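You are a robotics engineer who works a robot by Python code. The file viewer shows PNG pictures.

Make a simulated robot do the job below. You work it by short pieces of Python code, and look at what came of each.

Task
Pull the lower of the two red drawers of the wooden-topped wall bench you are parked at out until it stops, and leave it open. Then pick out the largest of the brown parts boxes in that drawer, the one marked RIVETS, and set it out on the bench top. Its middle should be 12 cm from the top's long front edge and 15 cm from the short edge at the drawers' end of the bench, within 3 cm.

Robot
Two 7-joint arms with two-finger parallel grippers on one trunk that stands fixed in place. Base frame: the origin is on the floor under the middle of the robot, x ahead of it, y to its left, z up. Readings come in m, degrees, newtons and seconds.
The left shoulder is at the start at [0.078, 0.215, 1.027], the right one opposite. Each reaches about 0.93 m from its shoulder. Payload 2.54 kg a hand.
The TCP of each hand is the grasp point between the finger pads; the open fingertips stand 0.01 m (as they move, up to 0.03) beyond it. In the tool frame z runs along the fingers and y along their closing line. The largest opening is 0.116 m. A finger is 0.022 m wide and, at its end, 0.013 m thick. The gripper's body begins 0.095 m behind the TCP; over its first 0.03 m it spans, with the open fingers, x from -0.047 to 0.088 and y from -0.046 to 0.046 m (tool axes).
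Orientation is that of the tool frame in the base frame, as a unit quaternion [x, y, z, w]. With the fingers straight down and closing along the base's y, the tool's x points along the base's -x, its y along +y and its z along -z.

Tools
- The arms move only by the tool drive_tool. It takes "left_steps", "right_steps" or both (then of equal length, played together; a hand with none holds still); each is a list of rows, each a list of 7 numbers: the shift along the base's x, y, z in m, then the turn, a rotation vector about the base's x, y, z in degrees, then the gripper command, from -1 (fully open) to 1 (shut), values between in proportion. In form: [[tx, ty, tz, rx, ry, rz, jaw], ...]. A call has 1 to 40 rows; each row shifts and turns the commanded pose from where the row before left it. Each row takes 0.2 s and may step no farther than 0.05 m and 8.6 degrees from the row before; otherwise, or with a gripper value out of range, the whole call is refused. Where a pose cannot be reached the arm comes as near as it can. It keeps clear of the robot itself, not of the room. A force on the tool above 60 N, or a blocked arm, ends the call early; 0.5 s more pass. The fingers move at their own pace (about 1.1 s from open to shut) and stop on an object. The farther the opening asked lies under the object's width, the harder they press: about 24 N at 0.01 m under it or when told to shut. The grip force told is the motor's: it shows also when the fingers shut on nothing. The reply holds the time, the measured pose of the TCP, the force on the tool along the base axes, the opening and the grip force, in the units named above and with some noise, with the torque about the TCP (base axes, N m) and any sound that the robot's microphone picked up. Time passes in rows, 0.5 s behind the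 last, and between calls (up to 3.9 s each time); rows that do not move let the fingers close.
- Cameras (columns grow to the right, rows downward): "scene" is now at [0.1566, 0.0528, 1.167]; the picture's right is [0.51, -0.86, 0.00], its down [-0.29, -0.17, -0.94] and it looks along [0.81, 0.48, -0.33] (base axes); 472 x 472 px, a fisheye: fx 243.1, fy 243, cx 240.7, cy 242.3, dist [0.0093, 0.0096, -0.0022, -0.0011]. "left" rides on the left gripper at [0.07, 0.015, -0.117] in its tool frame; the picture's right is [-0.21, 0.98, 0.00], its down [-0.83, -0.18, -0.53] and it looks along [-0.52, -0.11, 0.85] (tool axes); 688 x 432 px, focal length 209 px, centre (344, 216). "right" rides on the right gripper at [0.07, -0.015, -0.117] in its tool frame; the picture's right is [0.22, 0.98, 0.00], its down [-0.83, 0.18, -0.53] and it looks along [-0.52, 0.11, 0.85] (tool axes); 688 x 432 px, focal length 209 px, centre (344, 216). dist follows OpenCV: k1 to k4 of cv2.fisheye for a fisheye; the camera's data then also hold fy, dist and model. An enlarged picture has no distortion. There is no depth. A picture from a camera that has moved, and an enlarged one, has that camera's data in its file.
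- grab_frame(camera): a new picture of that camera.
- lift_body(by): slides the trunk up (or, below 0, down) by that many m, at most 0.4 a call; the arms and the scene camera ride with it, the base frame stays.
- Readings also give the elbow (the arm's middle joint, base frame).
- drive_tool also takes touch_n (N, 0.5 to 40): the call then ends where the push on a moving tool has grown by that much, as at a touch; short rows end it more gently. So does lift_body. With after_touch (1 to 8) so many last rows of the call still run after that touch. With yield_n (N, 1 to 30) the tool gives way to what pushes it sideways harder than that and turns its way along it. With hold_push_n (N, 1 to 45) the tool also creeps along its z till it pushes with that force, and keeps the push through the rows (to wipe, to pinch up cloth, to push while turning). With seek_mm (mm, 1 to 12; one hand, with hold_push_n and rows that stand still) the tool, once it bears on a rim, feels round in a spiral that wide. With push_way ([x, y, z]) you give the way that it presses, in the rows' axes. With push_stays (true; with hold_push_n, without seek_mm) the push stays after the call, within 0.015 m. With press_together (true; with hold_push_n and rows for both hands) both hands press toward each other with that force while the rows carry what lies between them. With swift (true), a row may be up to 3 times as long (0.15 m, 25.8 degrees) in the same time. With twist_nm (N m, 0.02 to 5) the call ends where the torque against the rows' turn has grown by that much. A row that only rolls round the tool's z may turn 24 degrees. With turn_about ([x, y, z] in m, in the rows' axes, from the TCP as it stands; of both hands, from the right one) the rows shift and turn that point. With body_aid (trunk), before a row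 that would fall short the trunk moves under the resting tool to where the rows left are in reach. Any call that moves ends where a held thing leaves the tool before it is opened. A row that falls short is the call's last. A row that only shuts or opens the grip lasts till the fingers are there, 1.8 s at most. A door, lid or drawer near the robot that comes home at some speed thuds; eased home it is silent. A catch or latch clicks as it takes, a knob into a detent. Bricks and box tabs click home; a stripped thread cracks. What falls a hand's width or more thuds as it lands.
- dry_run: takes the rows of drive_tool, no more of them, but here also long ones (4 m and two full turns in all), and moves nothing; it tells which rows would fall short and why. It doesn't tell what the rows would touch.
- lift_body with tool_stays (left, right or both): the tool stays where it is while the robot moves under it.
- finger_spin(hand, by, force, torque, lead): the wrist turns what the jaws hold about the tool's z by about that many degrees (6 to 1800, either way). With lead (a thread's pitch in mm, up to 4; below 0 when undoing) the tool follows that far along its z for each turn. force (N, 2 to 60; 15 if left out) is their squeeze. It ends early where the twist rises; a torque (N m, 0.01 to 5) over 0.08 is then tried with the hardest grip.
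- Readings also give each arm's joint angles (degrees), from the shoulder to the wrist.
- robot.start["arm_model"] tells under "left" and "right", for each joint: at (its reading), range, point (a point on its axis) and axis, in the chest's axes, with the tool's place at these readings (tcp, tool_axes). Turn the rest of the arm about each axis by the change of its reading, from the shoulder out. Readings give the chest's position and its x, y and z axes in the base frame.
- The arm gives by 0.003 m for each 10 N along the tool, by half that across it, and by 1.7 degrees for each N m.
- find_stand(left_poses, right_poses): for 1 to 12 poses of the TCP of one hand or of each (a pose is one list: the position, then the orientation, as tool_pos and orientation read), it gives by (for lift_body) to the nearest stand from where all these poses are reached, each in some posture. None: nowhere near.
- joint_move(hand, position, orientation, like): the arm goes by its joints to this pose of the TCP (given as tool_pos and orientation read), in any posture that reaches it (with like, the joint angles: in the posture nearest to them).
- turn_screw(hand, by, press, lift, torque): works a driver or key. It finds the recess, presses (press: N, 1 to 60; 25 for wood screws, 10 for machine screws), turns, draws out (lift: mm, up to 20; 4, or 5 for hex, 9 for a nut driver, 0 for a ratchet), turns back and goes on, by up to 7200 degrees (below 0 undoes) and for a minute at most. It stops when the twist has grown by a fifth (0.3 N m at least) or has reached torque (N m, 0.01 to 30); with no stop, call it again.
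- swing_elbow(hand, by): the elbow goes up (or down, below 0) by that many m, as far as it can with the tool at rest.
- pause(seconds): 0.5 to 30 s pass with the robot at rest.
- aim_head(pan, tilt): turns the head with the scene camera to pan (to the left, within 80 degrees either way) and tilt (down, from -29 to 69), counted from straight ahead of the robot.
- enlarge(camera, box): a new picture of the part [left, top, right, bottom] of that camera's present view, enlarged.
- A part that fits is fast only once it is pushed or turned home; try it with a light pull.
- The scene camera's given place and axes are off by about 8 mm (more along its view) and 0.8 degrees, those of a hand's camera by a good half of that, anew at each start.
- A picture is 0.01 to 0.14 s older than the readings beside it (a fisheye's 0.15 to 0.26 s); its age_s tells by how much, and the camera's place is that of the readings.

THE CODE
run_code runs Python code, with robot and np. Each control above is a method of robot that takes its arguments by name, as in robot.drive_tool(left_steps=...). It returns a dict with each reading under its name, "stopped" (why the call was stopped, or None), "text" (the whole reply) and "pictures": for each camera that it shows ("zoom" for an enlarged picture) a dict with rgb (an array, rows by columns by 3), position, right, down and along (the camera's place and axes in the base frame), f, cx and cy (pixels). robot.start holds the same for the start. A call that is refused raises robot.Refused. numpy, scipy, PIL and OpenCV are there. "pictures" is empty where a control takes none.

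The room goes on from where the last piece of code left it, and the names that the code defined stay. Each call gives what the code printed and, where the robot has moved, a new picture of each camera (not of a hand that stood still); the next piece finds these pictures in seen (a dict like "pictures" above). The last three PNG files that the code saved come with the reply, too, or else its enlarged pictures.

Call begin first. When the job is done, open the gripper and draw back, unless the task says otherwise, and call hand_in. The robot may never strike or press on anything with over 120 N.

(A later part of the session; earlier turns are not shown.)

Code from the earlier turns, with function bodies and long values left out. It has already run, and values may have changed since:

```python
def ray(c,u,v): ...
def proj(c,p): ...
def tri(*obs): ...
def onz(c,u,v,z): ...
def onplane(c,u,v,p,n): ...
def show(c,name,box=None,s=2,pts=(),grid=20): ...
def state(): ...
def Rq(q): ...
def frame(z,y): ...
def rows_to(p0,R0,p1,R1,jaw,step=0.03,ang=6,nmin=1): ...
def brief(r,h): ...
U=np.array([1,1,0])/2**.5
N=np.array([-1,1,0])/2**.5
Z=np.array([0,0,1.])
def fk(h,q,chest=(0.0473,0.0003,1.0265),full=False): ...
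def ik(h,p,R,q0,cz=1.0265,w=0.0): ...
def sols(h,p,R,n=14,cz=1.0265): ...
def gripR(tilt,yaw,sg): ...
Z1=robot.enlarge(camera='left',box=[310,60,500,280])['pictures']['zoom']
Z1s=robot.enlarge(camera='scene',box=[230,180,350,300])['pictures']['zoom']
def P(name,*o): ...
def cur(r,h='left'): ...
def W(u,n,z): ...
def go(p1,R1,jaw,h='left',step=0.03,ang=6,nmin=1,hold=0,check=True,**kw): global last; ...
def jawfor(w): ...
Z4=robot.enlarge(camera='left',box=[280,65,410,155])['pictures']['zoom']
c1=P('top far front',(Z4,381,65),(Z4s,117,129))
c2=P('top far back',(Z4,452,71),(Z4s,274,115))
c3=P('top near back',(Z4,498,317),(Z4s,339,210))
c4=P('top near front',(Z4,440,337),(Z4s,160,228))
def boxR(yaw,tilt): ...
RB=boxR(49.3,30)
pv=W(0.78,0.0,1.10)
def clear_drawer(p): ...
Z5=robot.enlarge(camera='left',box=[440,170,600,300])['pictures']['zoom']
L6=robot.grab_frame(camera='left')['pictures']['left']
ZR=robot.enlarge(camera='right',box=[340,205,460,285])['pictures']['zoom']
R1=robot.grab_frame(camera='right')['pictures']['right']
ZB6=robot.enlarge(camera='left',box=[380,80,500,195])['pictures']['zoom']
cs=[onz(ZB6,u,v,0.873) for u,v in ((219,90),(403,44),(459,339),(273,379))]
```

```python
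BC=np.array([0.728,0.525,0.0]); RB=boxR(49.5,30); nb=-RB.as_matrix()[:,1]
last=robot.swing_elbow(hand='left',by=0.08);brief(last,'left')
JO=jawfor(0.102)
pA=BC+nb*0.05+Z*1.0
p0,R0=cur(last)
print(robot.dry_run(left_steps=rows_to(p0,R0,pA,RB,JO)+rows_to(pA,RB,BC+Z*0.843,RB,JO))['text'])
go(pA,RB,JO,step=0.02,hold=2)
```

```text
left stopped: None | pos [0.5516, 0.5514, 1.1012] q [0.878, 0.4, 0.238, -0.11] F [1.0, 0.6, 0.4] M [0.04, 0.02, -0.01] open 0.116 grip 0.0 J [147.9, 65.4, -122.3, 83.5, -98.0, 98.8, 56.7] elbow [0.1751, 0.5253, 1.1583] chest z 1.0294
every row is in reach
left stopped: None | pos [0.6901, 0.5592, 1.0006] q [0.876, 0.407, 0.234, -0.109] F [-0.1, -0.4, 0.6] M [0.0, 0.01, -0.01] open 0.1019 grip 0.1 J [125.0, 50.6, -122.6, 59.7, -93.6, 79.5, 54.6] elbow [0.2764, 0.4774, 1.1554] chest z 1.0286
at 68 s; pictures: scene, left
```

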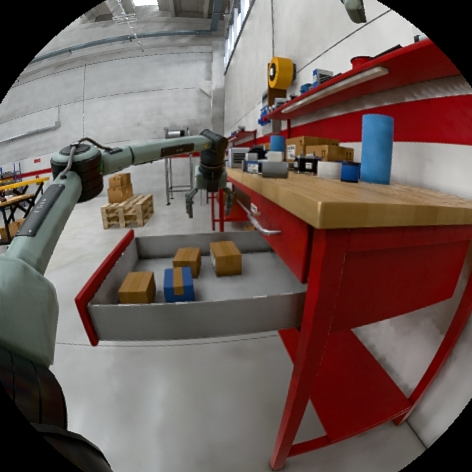

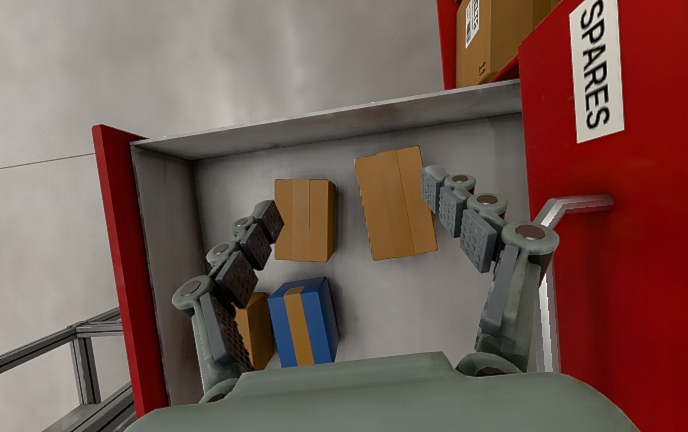

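```python
L7=seen['left']
cs=[onz(L7,u,v,0.871) for u,v in ((355,157),(419,145),(438,251),(373,261))];print(np.array(cs),np.mean(cs,0))
go(BC+nb*0.035+Z*0.912,RB,JO,step=0.01,touch_n=5)
if not last['stopped']: go(BC+nb*0.004+Z*0.9,RB,JO,step=0.006,touch_n=5)
L8=robot.grab_frame(camera='left')['pictures']['left']
ZC=robot.enlarge(camera='scene',box=[175,165,295,285])['pictures']['zoom']
```

```text
[[0.7405 0.6004 0.871 ]
 [0.7991 0.5481 0.871 ]
 [0.7145 0.4473 0.871 ]
 [0.6531 0.4995 0.871 ]] [0.7268 0.5238 0.871 ]
left stopped: None | pos [0.7008, 0.548, 0.9086] q [0.878, 0.402, 0.234, -0.108] F [0.1, -0.5, 0.8] M [-0.01, 0.01, 0.03] open 0.1019 grip 0.1 J [116.8, 52.5, -122.5, 64.6, -96.9, 71.8, 61.0] elbow [0.2846, 0.4823, 1.1223] chest z 1.029
left stopped: None | pos [0.7257, 0.5275, 0.9005] q [0.877, 0.407, 0.232, -0.109] F [0.1, -0.3, -0.2] M [0.01, 0.02, -0.05] open 0.1019 grip 0.0 J [113.5, 47.4, -121.4, 59.4, -95.6, 71.3, 62.0] elbow [0.3115, 0.4603, 1.119] chest z 1.0289
at 73 s; pictures: scene, left, 176_zoom.png
```

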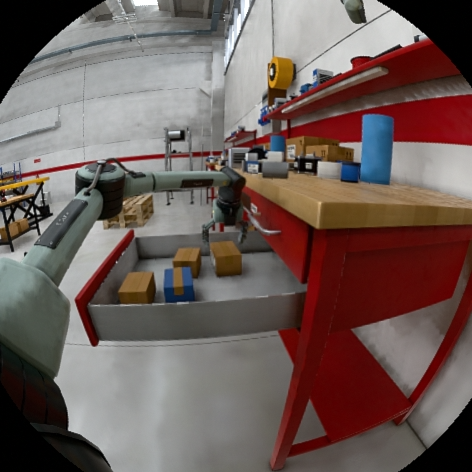

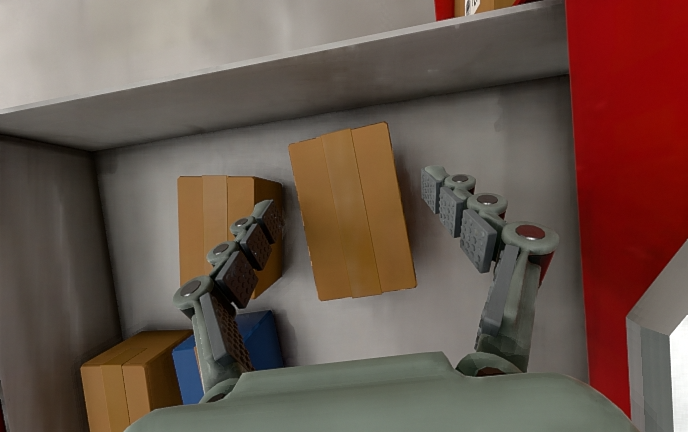

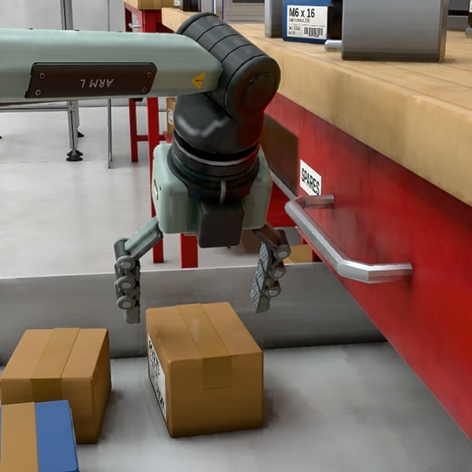

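```python
cs=[onz(L8,u,v,0.871) for u,v in ((288,144),(387,122),(417,287),(319,301))];print(np.array(cs),np.mean(cs,0))
BC=np.array([0.727,0.5243,0])
go(BC+nb*0.002+Z*0.845,RB,JO,step=0.006,touch_n=4)
ZC=robot.enlarge(camera='scene',box=[175,165,295,285])['pictures']['zoom']
```

```text
[[0.7373 0.6005 0.871 ]
 [0.7983 0.5479 0.871 ]
 [0.714  0.4476 0.871 ]
 [0.6522 0.4994 0.871 ]] [0.7254 0.5239 0.871 ]
left stopped: None | pos [0.7259, 0.5266, 0.8461] q [0.877, 0.402, 0.238, -0.109] F [0.3, 0.8, 0.3] M [0.02, 0.01, -0.03] open 0.1019 grip 0.0 J [109.0, 48.7, -122.1, 62.1, -98.4, 66.1, 65.8] elbow [0.3125, 0.4659, 1.0977] chest z 1.029
at 76 s; pictures: scene, left, 179_zoom.png
```

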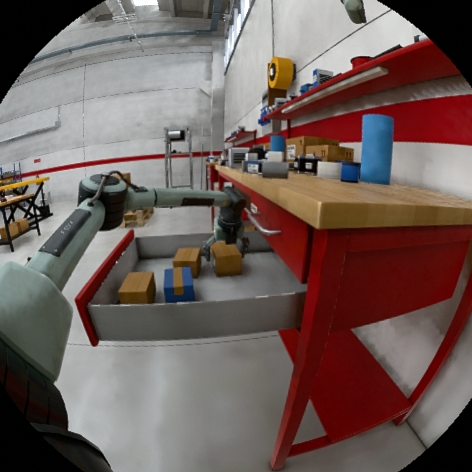

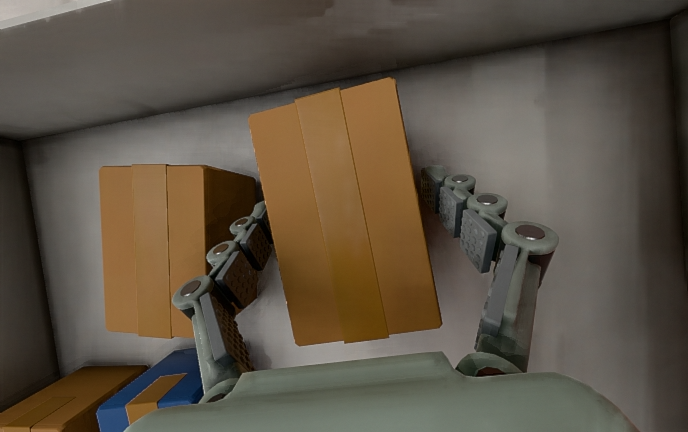

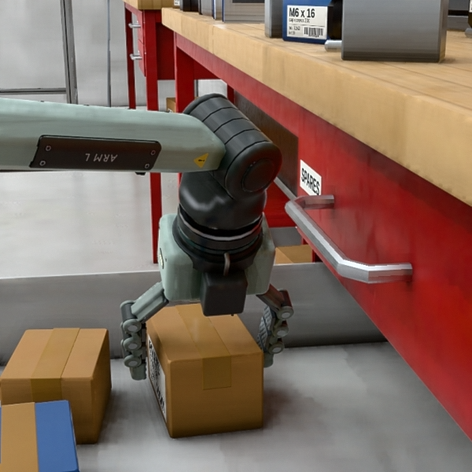

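```python
last=robot.drive_tool(left_steps=[[0,0,0,0,0,0,jawfor(0.084)],[0,0,0,0,0,0,jawfor(0.06)],[0,0,0,0,0,0,1],[0,0,0,0,0,0,1]]);brief(last,'left')
pgr,Rgr=cur(last)
LG=robot.grab_frame(camera='left')['pictures']['left']
last=robot.drive_tool(left_steps=[[0,0,0.004,0,0,0,1]]*5+[[0,0,0,0,0,0,1]]*3);brief(last,'left')
ZC=robot.enlarge(camera='scene',box=[175,165,295,285])['pictures']['zoom']
```

```text
left stopped: None | pos [0.7258, 0.5265, 0.8466] q [0.877, 0.404, 0.238, -0.106] F [-0.2, 1.3, 2.6] M [-0.11, 0.15, -0.16] open 0.08 grip 24.0 J [109.0, 48.9, -121.9, 62.2, -98.3, 65.9, 65.8] elbow [0.3117, 0.4657, 1.0976] chest z 1.029
left stopped: None | pos [0.7259, 0.524, 0.865] q [0.877, 0.404, 0.238, -0.106] F [0.2, -0.6, -4.6] M [-0.02, -0.05, 0.02] open 0.08 grip 24.1 J [110.6, 48.8, -121.2, 62.1, -97.9, 67.9, 64.9] elbow [0.3086, 0.467, 1.1057] chest z 1.0289
at 79 s; pictures: scene, left, 184_zoom.png
```

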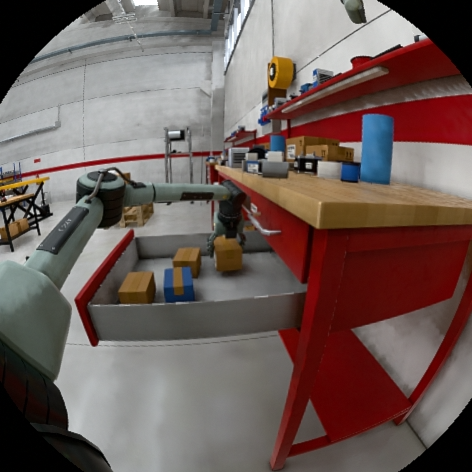

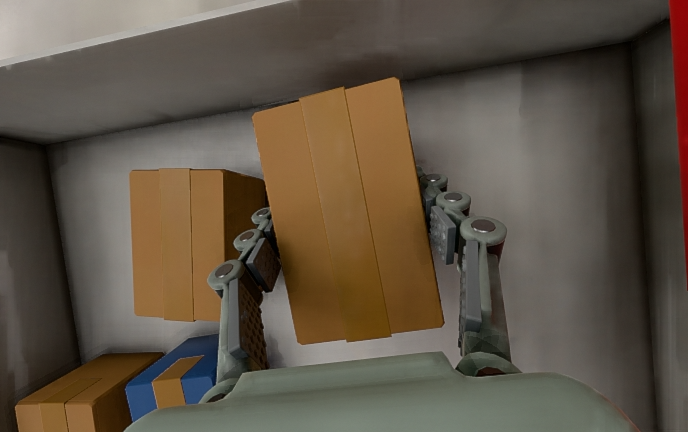

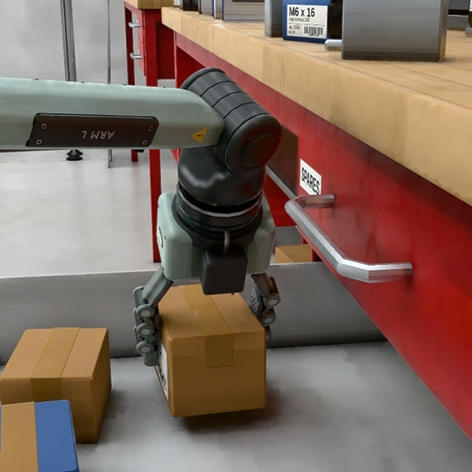

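```python
RP=boxR(45,30)
T=W(0.605,-0.353,0)
w1=BC+nb*0.008+Z*0.915; w2=BC+nb*0.045+Z*0.94; w3=W(0.80,-0.09,1.04); w4=W(0.66,-0.10,1.19); w5=T+Z*1.19; w6=T+Z*1.14
p0,R0=cur(last)
rows=[];pp,Rp=p0,R0
for w,R in ((w1,RB),(w2,RB),(w3,RB),(w4,RP),(w5,RP),(w6,RP)):
    rows+=rows_to(pp,Rp,w,R,1,step=0.04);pp,Rp=w,R
print(len(rows),robot.dry_run(left_steps=rows)['text'])
go(w1,RB,1,step=0.008,touch_n=6)
if not last['stopped']: go(w2,RB,1,step=0.008,touch_n=6)
if not last['stopped']: go(w3,RB,1,step=0.015)
```

```text
23 every row is in reach
left stopped: None | pos [0.7214, 0.5321, 0.9161] q [0.878, 0.402, 0.234, -0.109] F [-0.5, 0.0, -4.8] M [0.03, -0.02, -0.02] open 0.08 grip 24.3 J [114.4, 48.5, -119.6, 60.2, -96.8, 73.2, 60.7] elbow [0.303, 0.4651, 1.1184] chest z 1.0289
left stopped: None | pos [0.6913, 0.5517, 0.9391] q [0.875, 0.407, 0.238, -0.11] F [0.3, -0.6, -4.4] M [-0.02, -0.08, -0.01] open 0.08 grip 23.4 J [119.5, 53.7, -121.0, 65.8, -98.0, 75.3, 60.5] elbow [0.2746, 0.4855, 1.1269] chest z 1.0283
left stopped: None | pos [0.63, 0.5026, 1.0412] q [0.878, 0.404, 0.235, -0.105] F [0.7, 0.9, -4.2] M [0.01, -0.01, 0.01] open 0.08 grip 23.7 J [133.3, 57.3, -118.6, 79.0, -97.3, 90.4, 64.4] elbow [0.2328, 0.4991, 1.1609] chest z 1.0283
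at 87 s; pictures: scene, left
```

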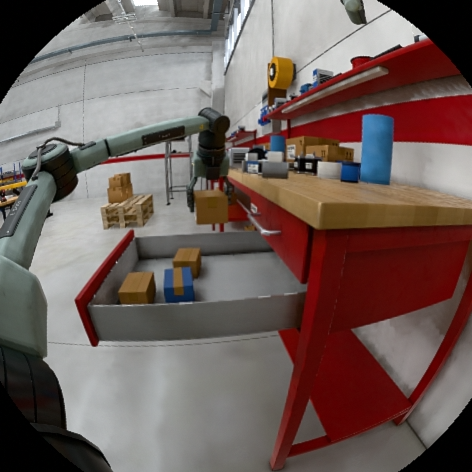

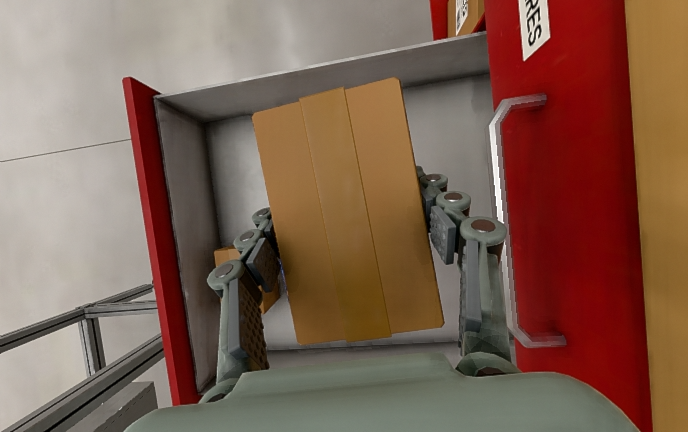

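```python
go(w4,RP,1,step=0.015,hold=2)
p0,R0=cur(last)
if not last['stopped'] and p0[2]>1.18:
    print(robot.dry_run(left_steps=rows_to(p0,R0,w5,RP,1,step=0.015))['text'])
    go(w5,RP,1,step=0.015,hold=2)
robot.aim_head(pan=15,tilt=10)
```

```text
left stopped: None | pos [0.5367, 0.3977, 1.1899] q [0.893, 0.37, 0.238, -0.1] F [1.0, 0.5, -3.7] M [0.02, 0.01, -0.04] open 0.08 grip 23.8 J [148.1, 51.1, -110.6, 85.5, -87.4, 110.3, 68.2] elbow [0.2057, 0.4768, 1.2231] chest z 1.0276
every row is in reach
left stopped: None | pos [0.6785, 0.1761, 1.1888] q [0.893, 0.37, 0.238, -0.1] F [-0.7, 0.2, -4.3] M [0.02, 0.0, -0.03] open 0.08 grip 24.3 J [132.7, 11.9, -108.2, 48.9, -83.6, 104.8, 72.5] elbow [0.3374, 0.2711, 1.2592] chest z 1.0283
at 95 s; pictures: scene, left
```

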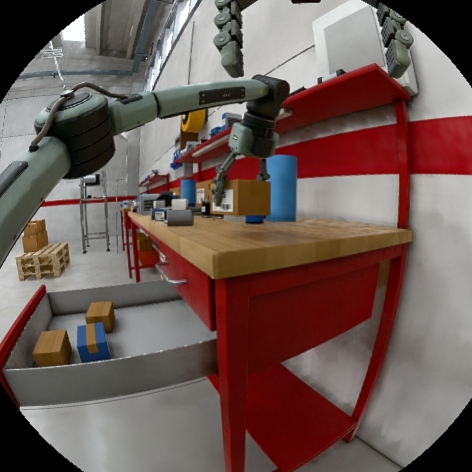

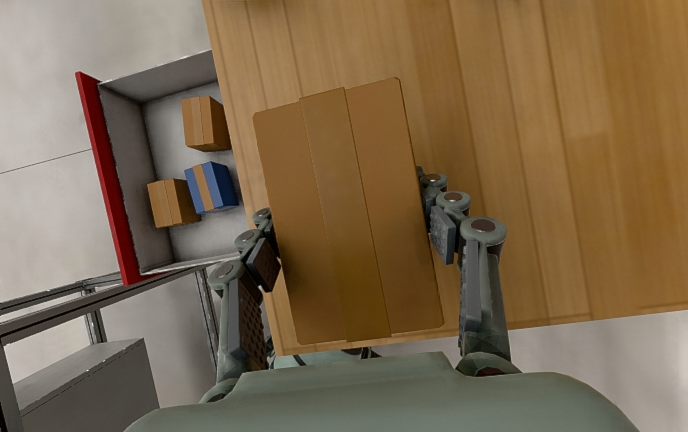

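```python
L9=seen['left']
for nm,u,v in (('front',202,1),('front',216,68),('front',240,190),('corner',276,355),('short',420,339),('short',520,328),('short',686,309)):
    p=onz(L9,u,v,1.104);print(nm,round(p@U,4),round(p@N,4))
p0,R0=cur(last)
cs=[onz(L9,u,v,p0[2]+0.025) for u,v in ((252,113),(399,77),(444,327),(297,345))]
for c in cs: print(round(c@U,4),round(c@N,4))
m=np.mean(cs,0);print('mid',m@U,m@N,'tcp',p0@U,p0@N)
show(L9,'a.png',s=2,pts=[W(u,-0.233,1.104) for u in np.arange(0.455,0.9,0.05)]+[W(0.455,n,1.104) for n in np.arange(-0.233,-0.8,-0.05)])
```

```text
front 0.8586 -0.2362
front 0.7857 -0.2365
front 0.6497 -0.2354
corner 0.4572 -0.2381
short 0.4573 -0.4002
short 0.4572 -0.4984
short 0.4577 -0.6408
0.6681 -0.3188
0.6671 -0.3989
0.5362 -0.3991
0.5356 -0.3179
mid 0.6017339754235844 -0.3586623560572325 tcp 0.6042934552020235 -0.35525044686812146
at 95 s; pictures: a.png
```

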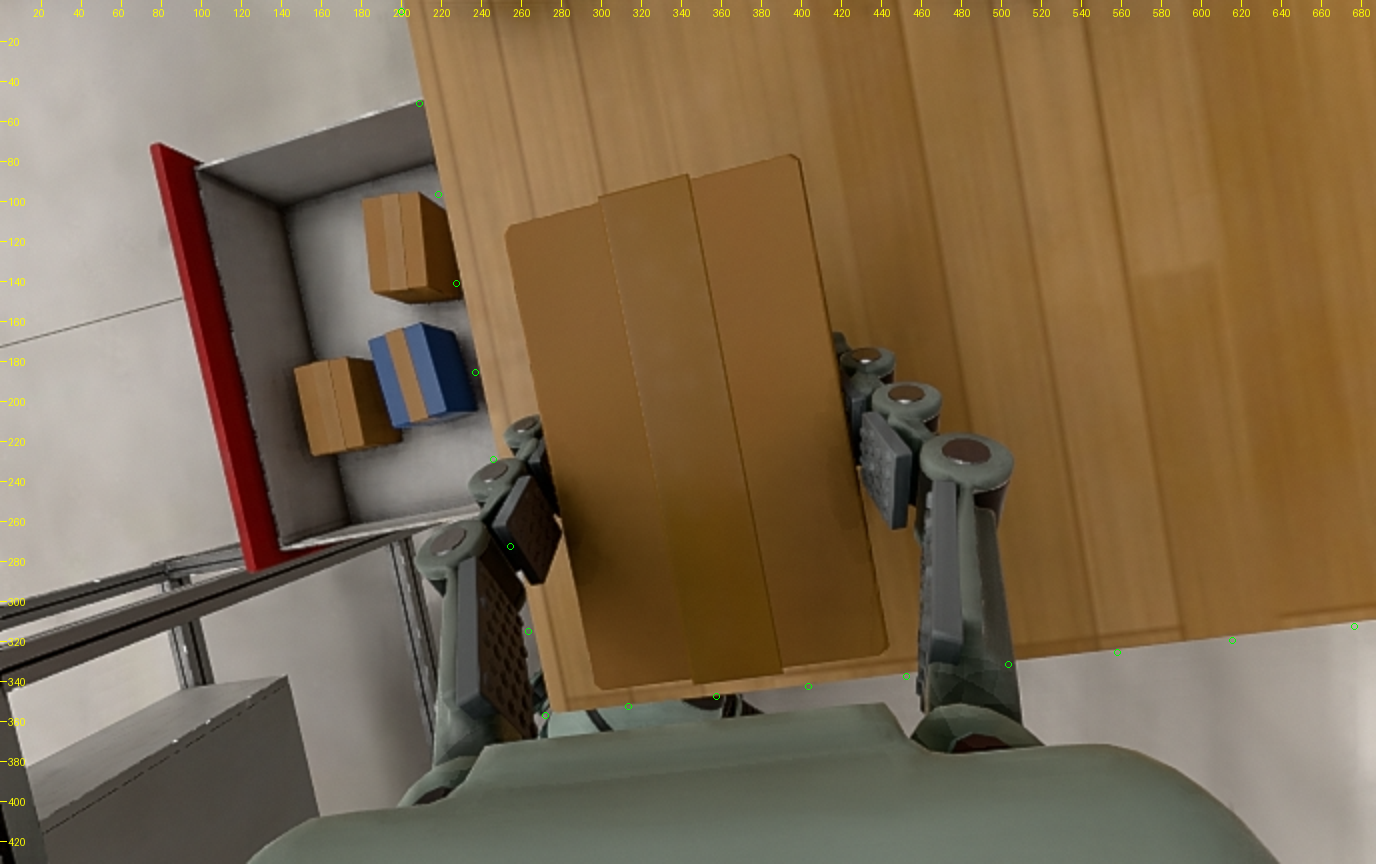

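```python
T=W(0.609,-0.353,0)
go(T+Z*1.165,RP,1,step=0.008,hold=2)
last=robot.drive_tool(left_steps=[[0,0,-0.002,0,0,0,1]]*15,touch_n=5);brief(last,'left')
last=robot.pause(seconds=0.6);brief(last,'left')
ZC=robot.enlarge(camera='scene',box=[185,160,305,280])['pictures']['zoom']
```

```text
left stopped: None | pos [0.6786, 0.1805, 1.1659] q [0.893, 0.37, 0.238, -0.1] F [0.5, -0.6, -3.7] M [-0.02, -0.02, 0.04] open 0.08 grip 23.8 J [131.7, 14.9, -108.4, 54.6, -84.0, 103.0, 75.6] elbow [0.3384, 0.2863, 1.2515] chest z 1.0283
left stopped: stopped in row 13 (left hand): the force on the tool changed by as much as was asked; the commanded pose now lies on the row's line, as far along as the tool got | pos [0.6794, 0.1817, 1.1449] q [0.892, 0.37, 0.241, -0.099] F [-0.6, 0.2, -3.7] M [0.04, -0.08, 0.0] open 0.08 grip 23.9 J [131.1, 17.0, -109.1, 59.7, -84.2, 100.8, 78.9] elbow [0.3391, 0.2977, 1.2484] chest z 1.0283
left stopped: None | pos [0.6794, 0.1817, 1.1449] q [0.892, 0.369, 0.241, -0.098] F [0.0, 0.5, -2.6] M [-0.11, 0.02, -0.04] open 0.08 grip 23.7 J [131.1, 17.0, -109.1, 59.7, -84.2, 100.8, 78.9] elbow [0.3391, 0.2977, 1.2484] chest z 1.0283
at 100 s; pictures: scene, left, 199_zoom.png
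```

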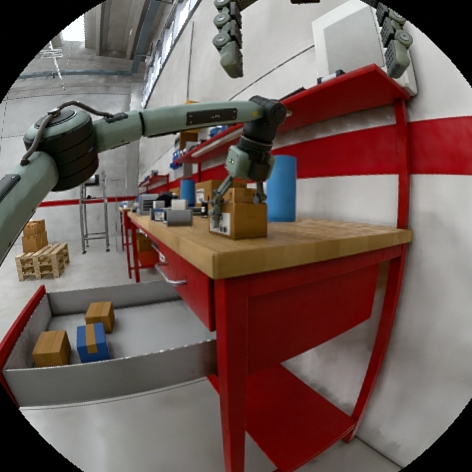

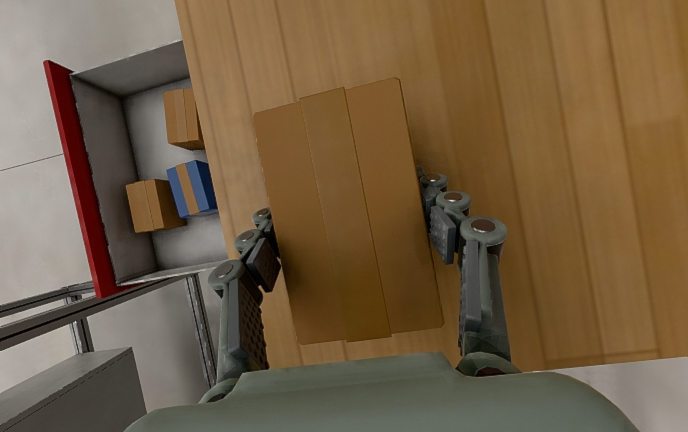

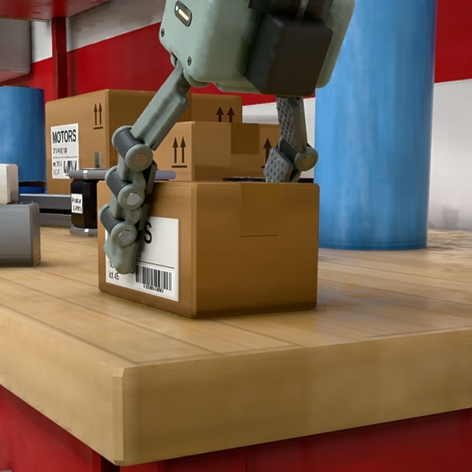

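```python
last=robot.drive_tool(left_steps=[[0,0,-0.001,0,0,0,1]]+[[0,0,0,0,0,0,1]]*3);brief(last,'left')
last=robot.drive_tool(left_steps=[[0,0,0,0,0,0,jawfor(0.09)],[0,0,0,0,0,0,-1],[0,0,0,0,0,0,-1]]);brief(last,'left')
p0,R0=cur(last)
p1=p0+Z*0.085-U*0.035+N*0.0
print(robot.dry_run(left_steps=rows_to(p0,R0,p1,RP,-1,step=0.01))['text'])
go(p1,RP,-1,step=0.01,hold=2)
LF=robot.grab_frame(camera='left')['pictures']['left']
show(LF,'a.png',s=2)
```

```text
left stopped: None | pos [0.6794, 0.1818, 1.1448] q [0.892, 0.37, 0.241, -0.098] F [-0.4, 0.0, -0.9] M [-0.06, -0.09, -0.06] open 0.08 grip 24.0 J [131.0, 17.0, -109.1, 59.7, -84.2, 100.7, 79.0] elbow [0.3391, 0.2977, 1.2484] chest z 1.0283
left stopped: None | pos [0.6791, 0.1817, 1.1421] q [0.892, 0.37, 0.242, -0.097] F [-0.5, 0.8, 0.4] M [0.02, 0.0, 0.01] open 0.1161 grip 0.0 J [131.0, 17.1, -109.1, 60.0, -84.2, 100.6, 79.1] elbow [0.3382, 0.2997, 1.2458] chest z 1.0283
every row is in reach
left stopped: None | pos [0.6542, 0.1576, 1.2279] q [0.893, 0.368, 0.237, -0.101] F [-0.8, -0.3, -0.9] M [0.0, 0.01, -0.01] open 0.1161 grip 0.0 J [135.6, 8.7, -106.8, 44.9, -82.5, 109.0, 70.9] elbow [0.3266, 0.2512, 1.275] chest z 1.0283
at 105 s; pictures: scene, left, a.png
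```

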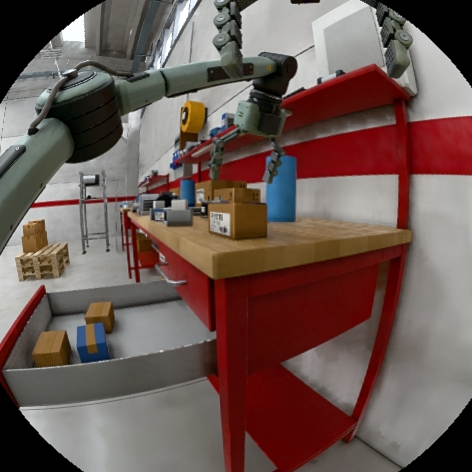

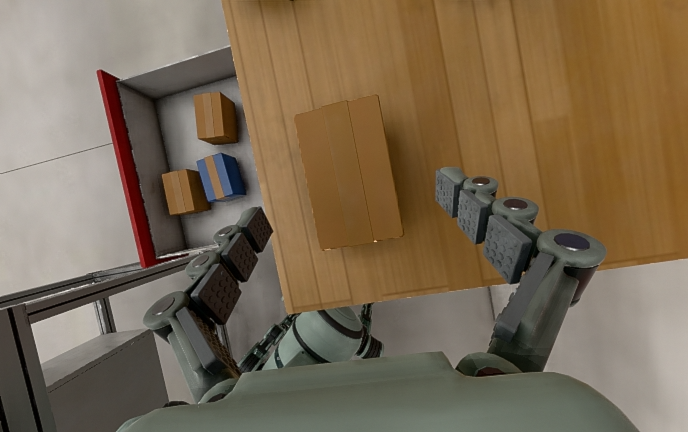

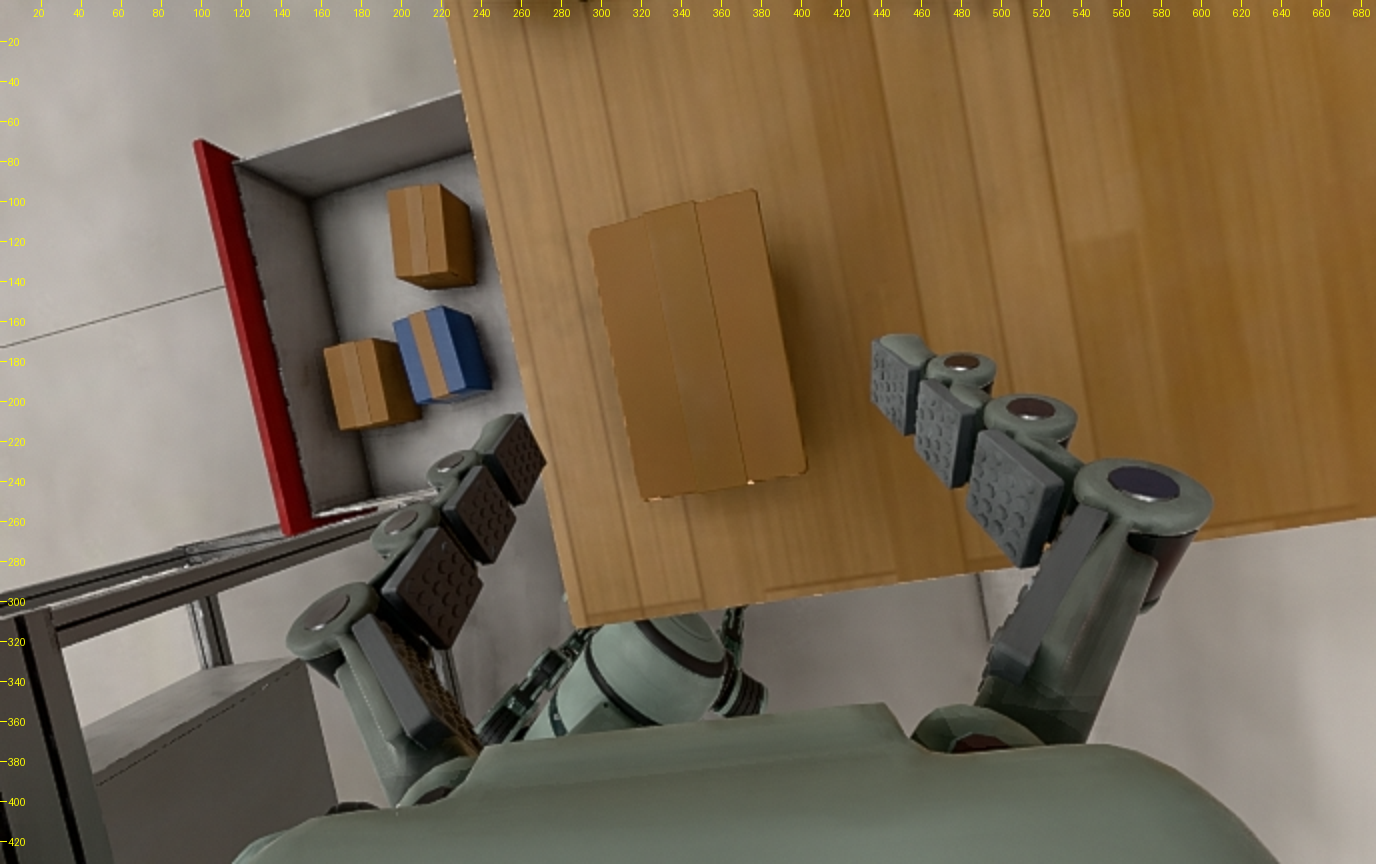

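```python
cn=onz(LF,288,314,1.102); fr=onz(LF,222,1,1.102); sh=onz(LF,686,258,1.102)
m=np.mean([onz(LF,u,v,1.170) for u,v in ((294,114),(378,94),(403,236),(321,250))],0)
def dl(p,a,b):
    d=(b-a)[:2]/np.linalg.norm((b-a)[:2]);e=(p-a)[:2];return abs(d[0]*e[1]-d[1]*e[0])
print('from front',dl(m,cn,fr),'from short',dl(m,cn,sh))
for u,v in ((97,70),(141,266)): p=onz(LF,u,v,0.922);print('drawer front now',p@U,p@N)
for u,v in ((218,80),): p=onz(L6,u,v,0.922);print('drawer front before',p@U,p@N)
p0,R0=cur(last); p1=W(0.62,-0.03,1.22)
print(robot.dry_run(left_steps=rows_to(p0,R0,p1,boxR(45,38),-1,step=0.02))['text'])
go(p1,boxR(45,38),-1,step=0.02,hold=2)
robot.aim_head(pan=35,tilt=20)
ZC=robot.enlarge(camera='scene',box=[260,130,380,250])['pictures']['zoom']
```

```text
from front 0.11946139098134284 from short 0.15363769353137013
drawer front now 1.010135996496876 0.19611818802930098
drawer front now 0.5356987866543766 0.19594344662952226
drawer front before 1.0110420391272859 0.1969064756759107
every row is in reach
left stopped: None | pos [0.4604, 0.4185, 1.2192] q [0.873, 0.366, 0.298, -0.124] F [0.3, 1.0, 0.6] M [-0.03, 0.01, 0.01] open 0.1161 grip 0.1 J [161.0, 58.7, -113.5, 98.7, -89.4, 114.9, 69.4] elbow [0.1478, 0.5061, 1.2122] chest z 1.0285
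at 110 s; pictures: scene, left, 210_zoom.png
```

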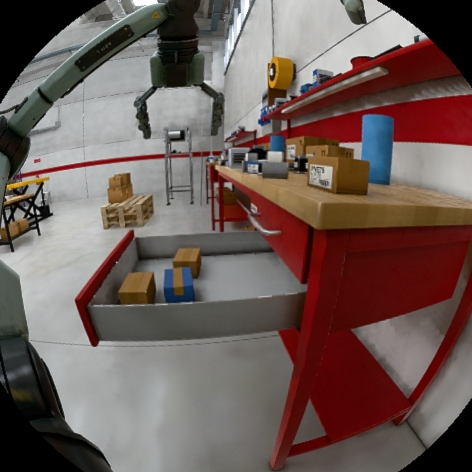

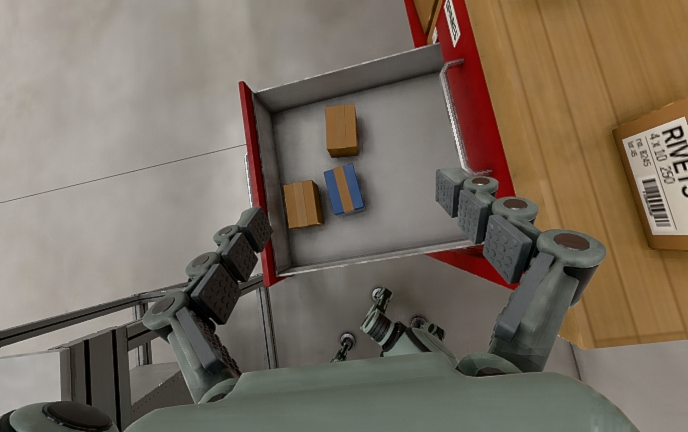

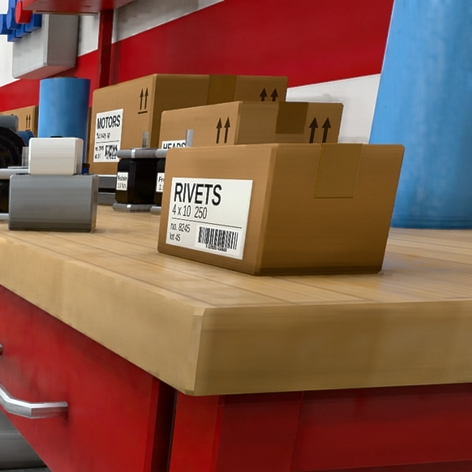

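Request:
hand_in()

```text
Handed in.
```

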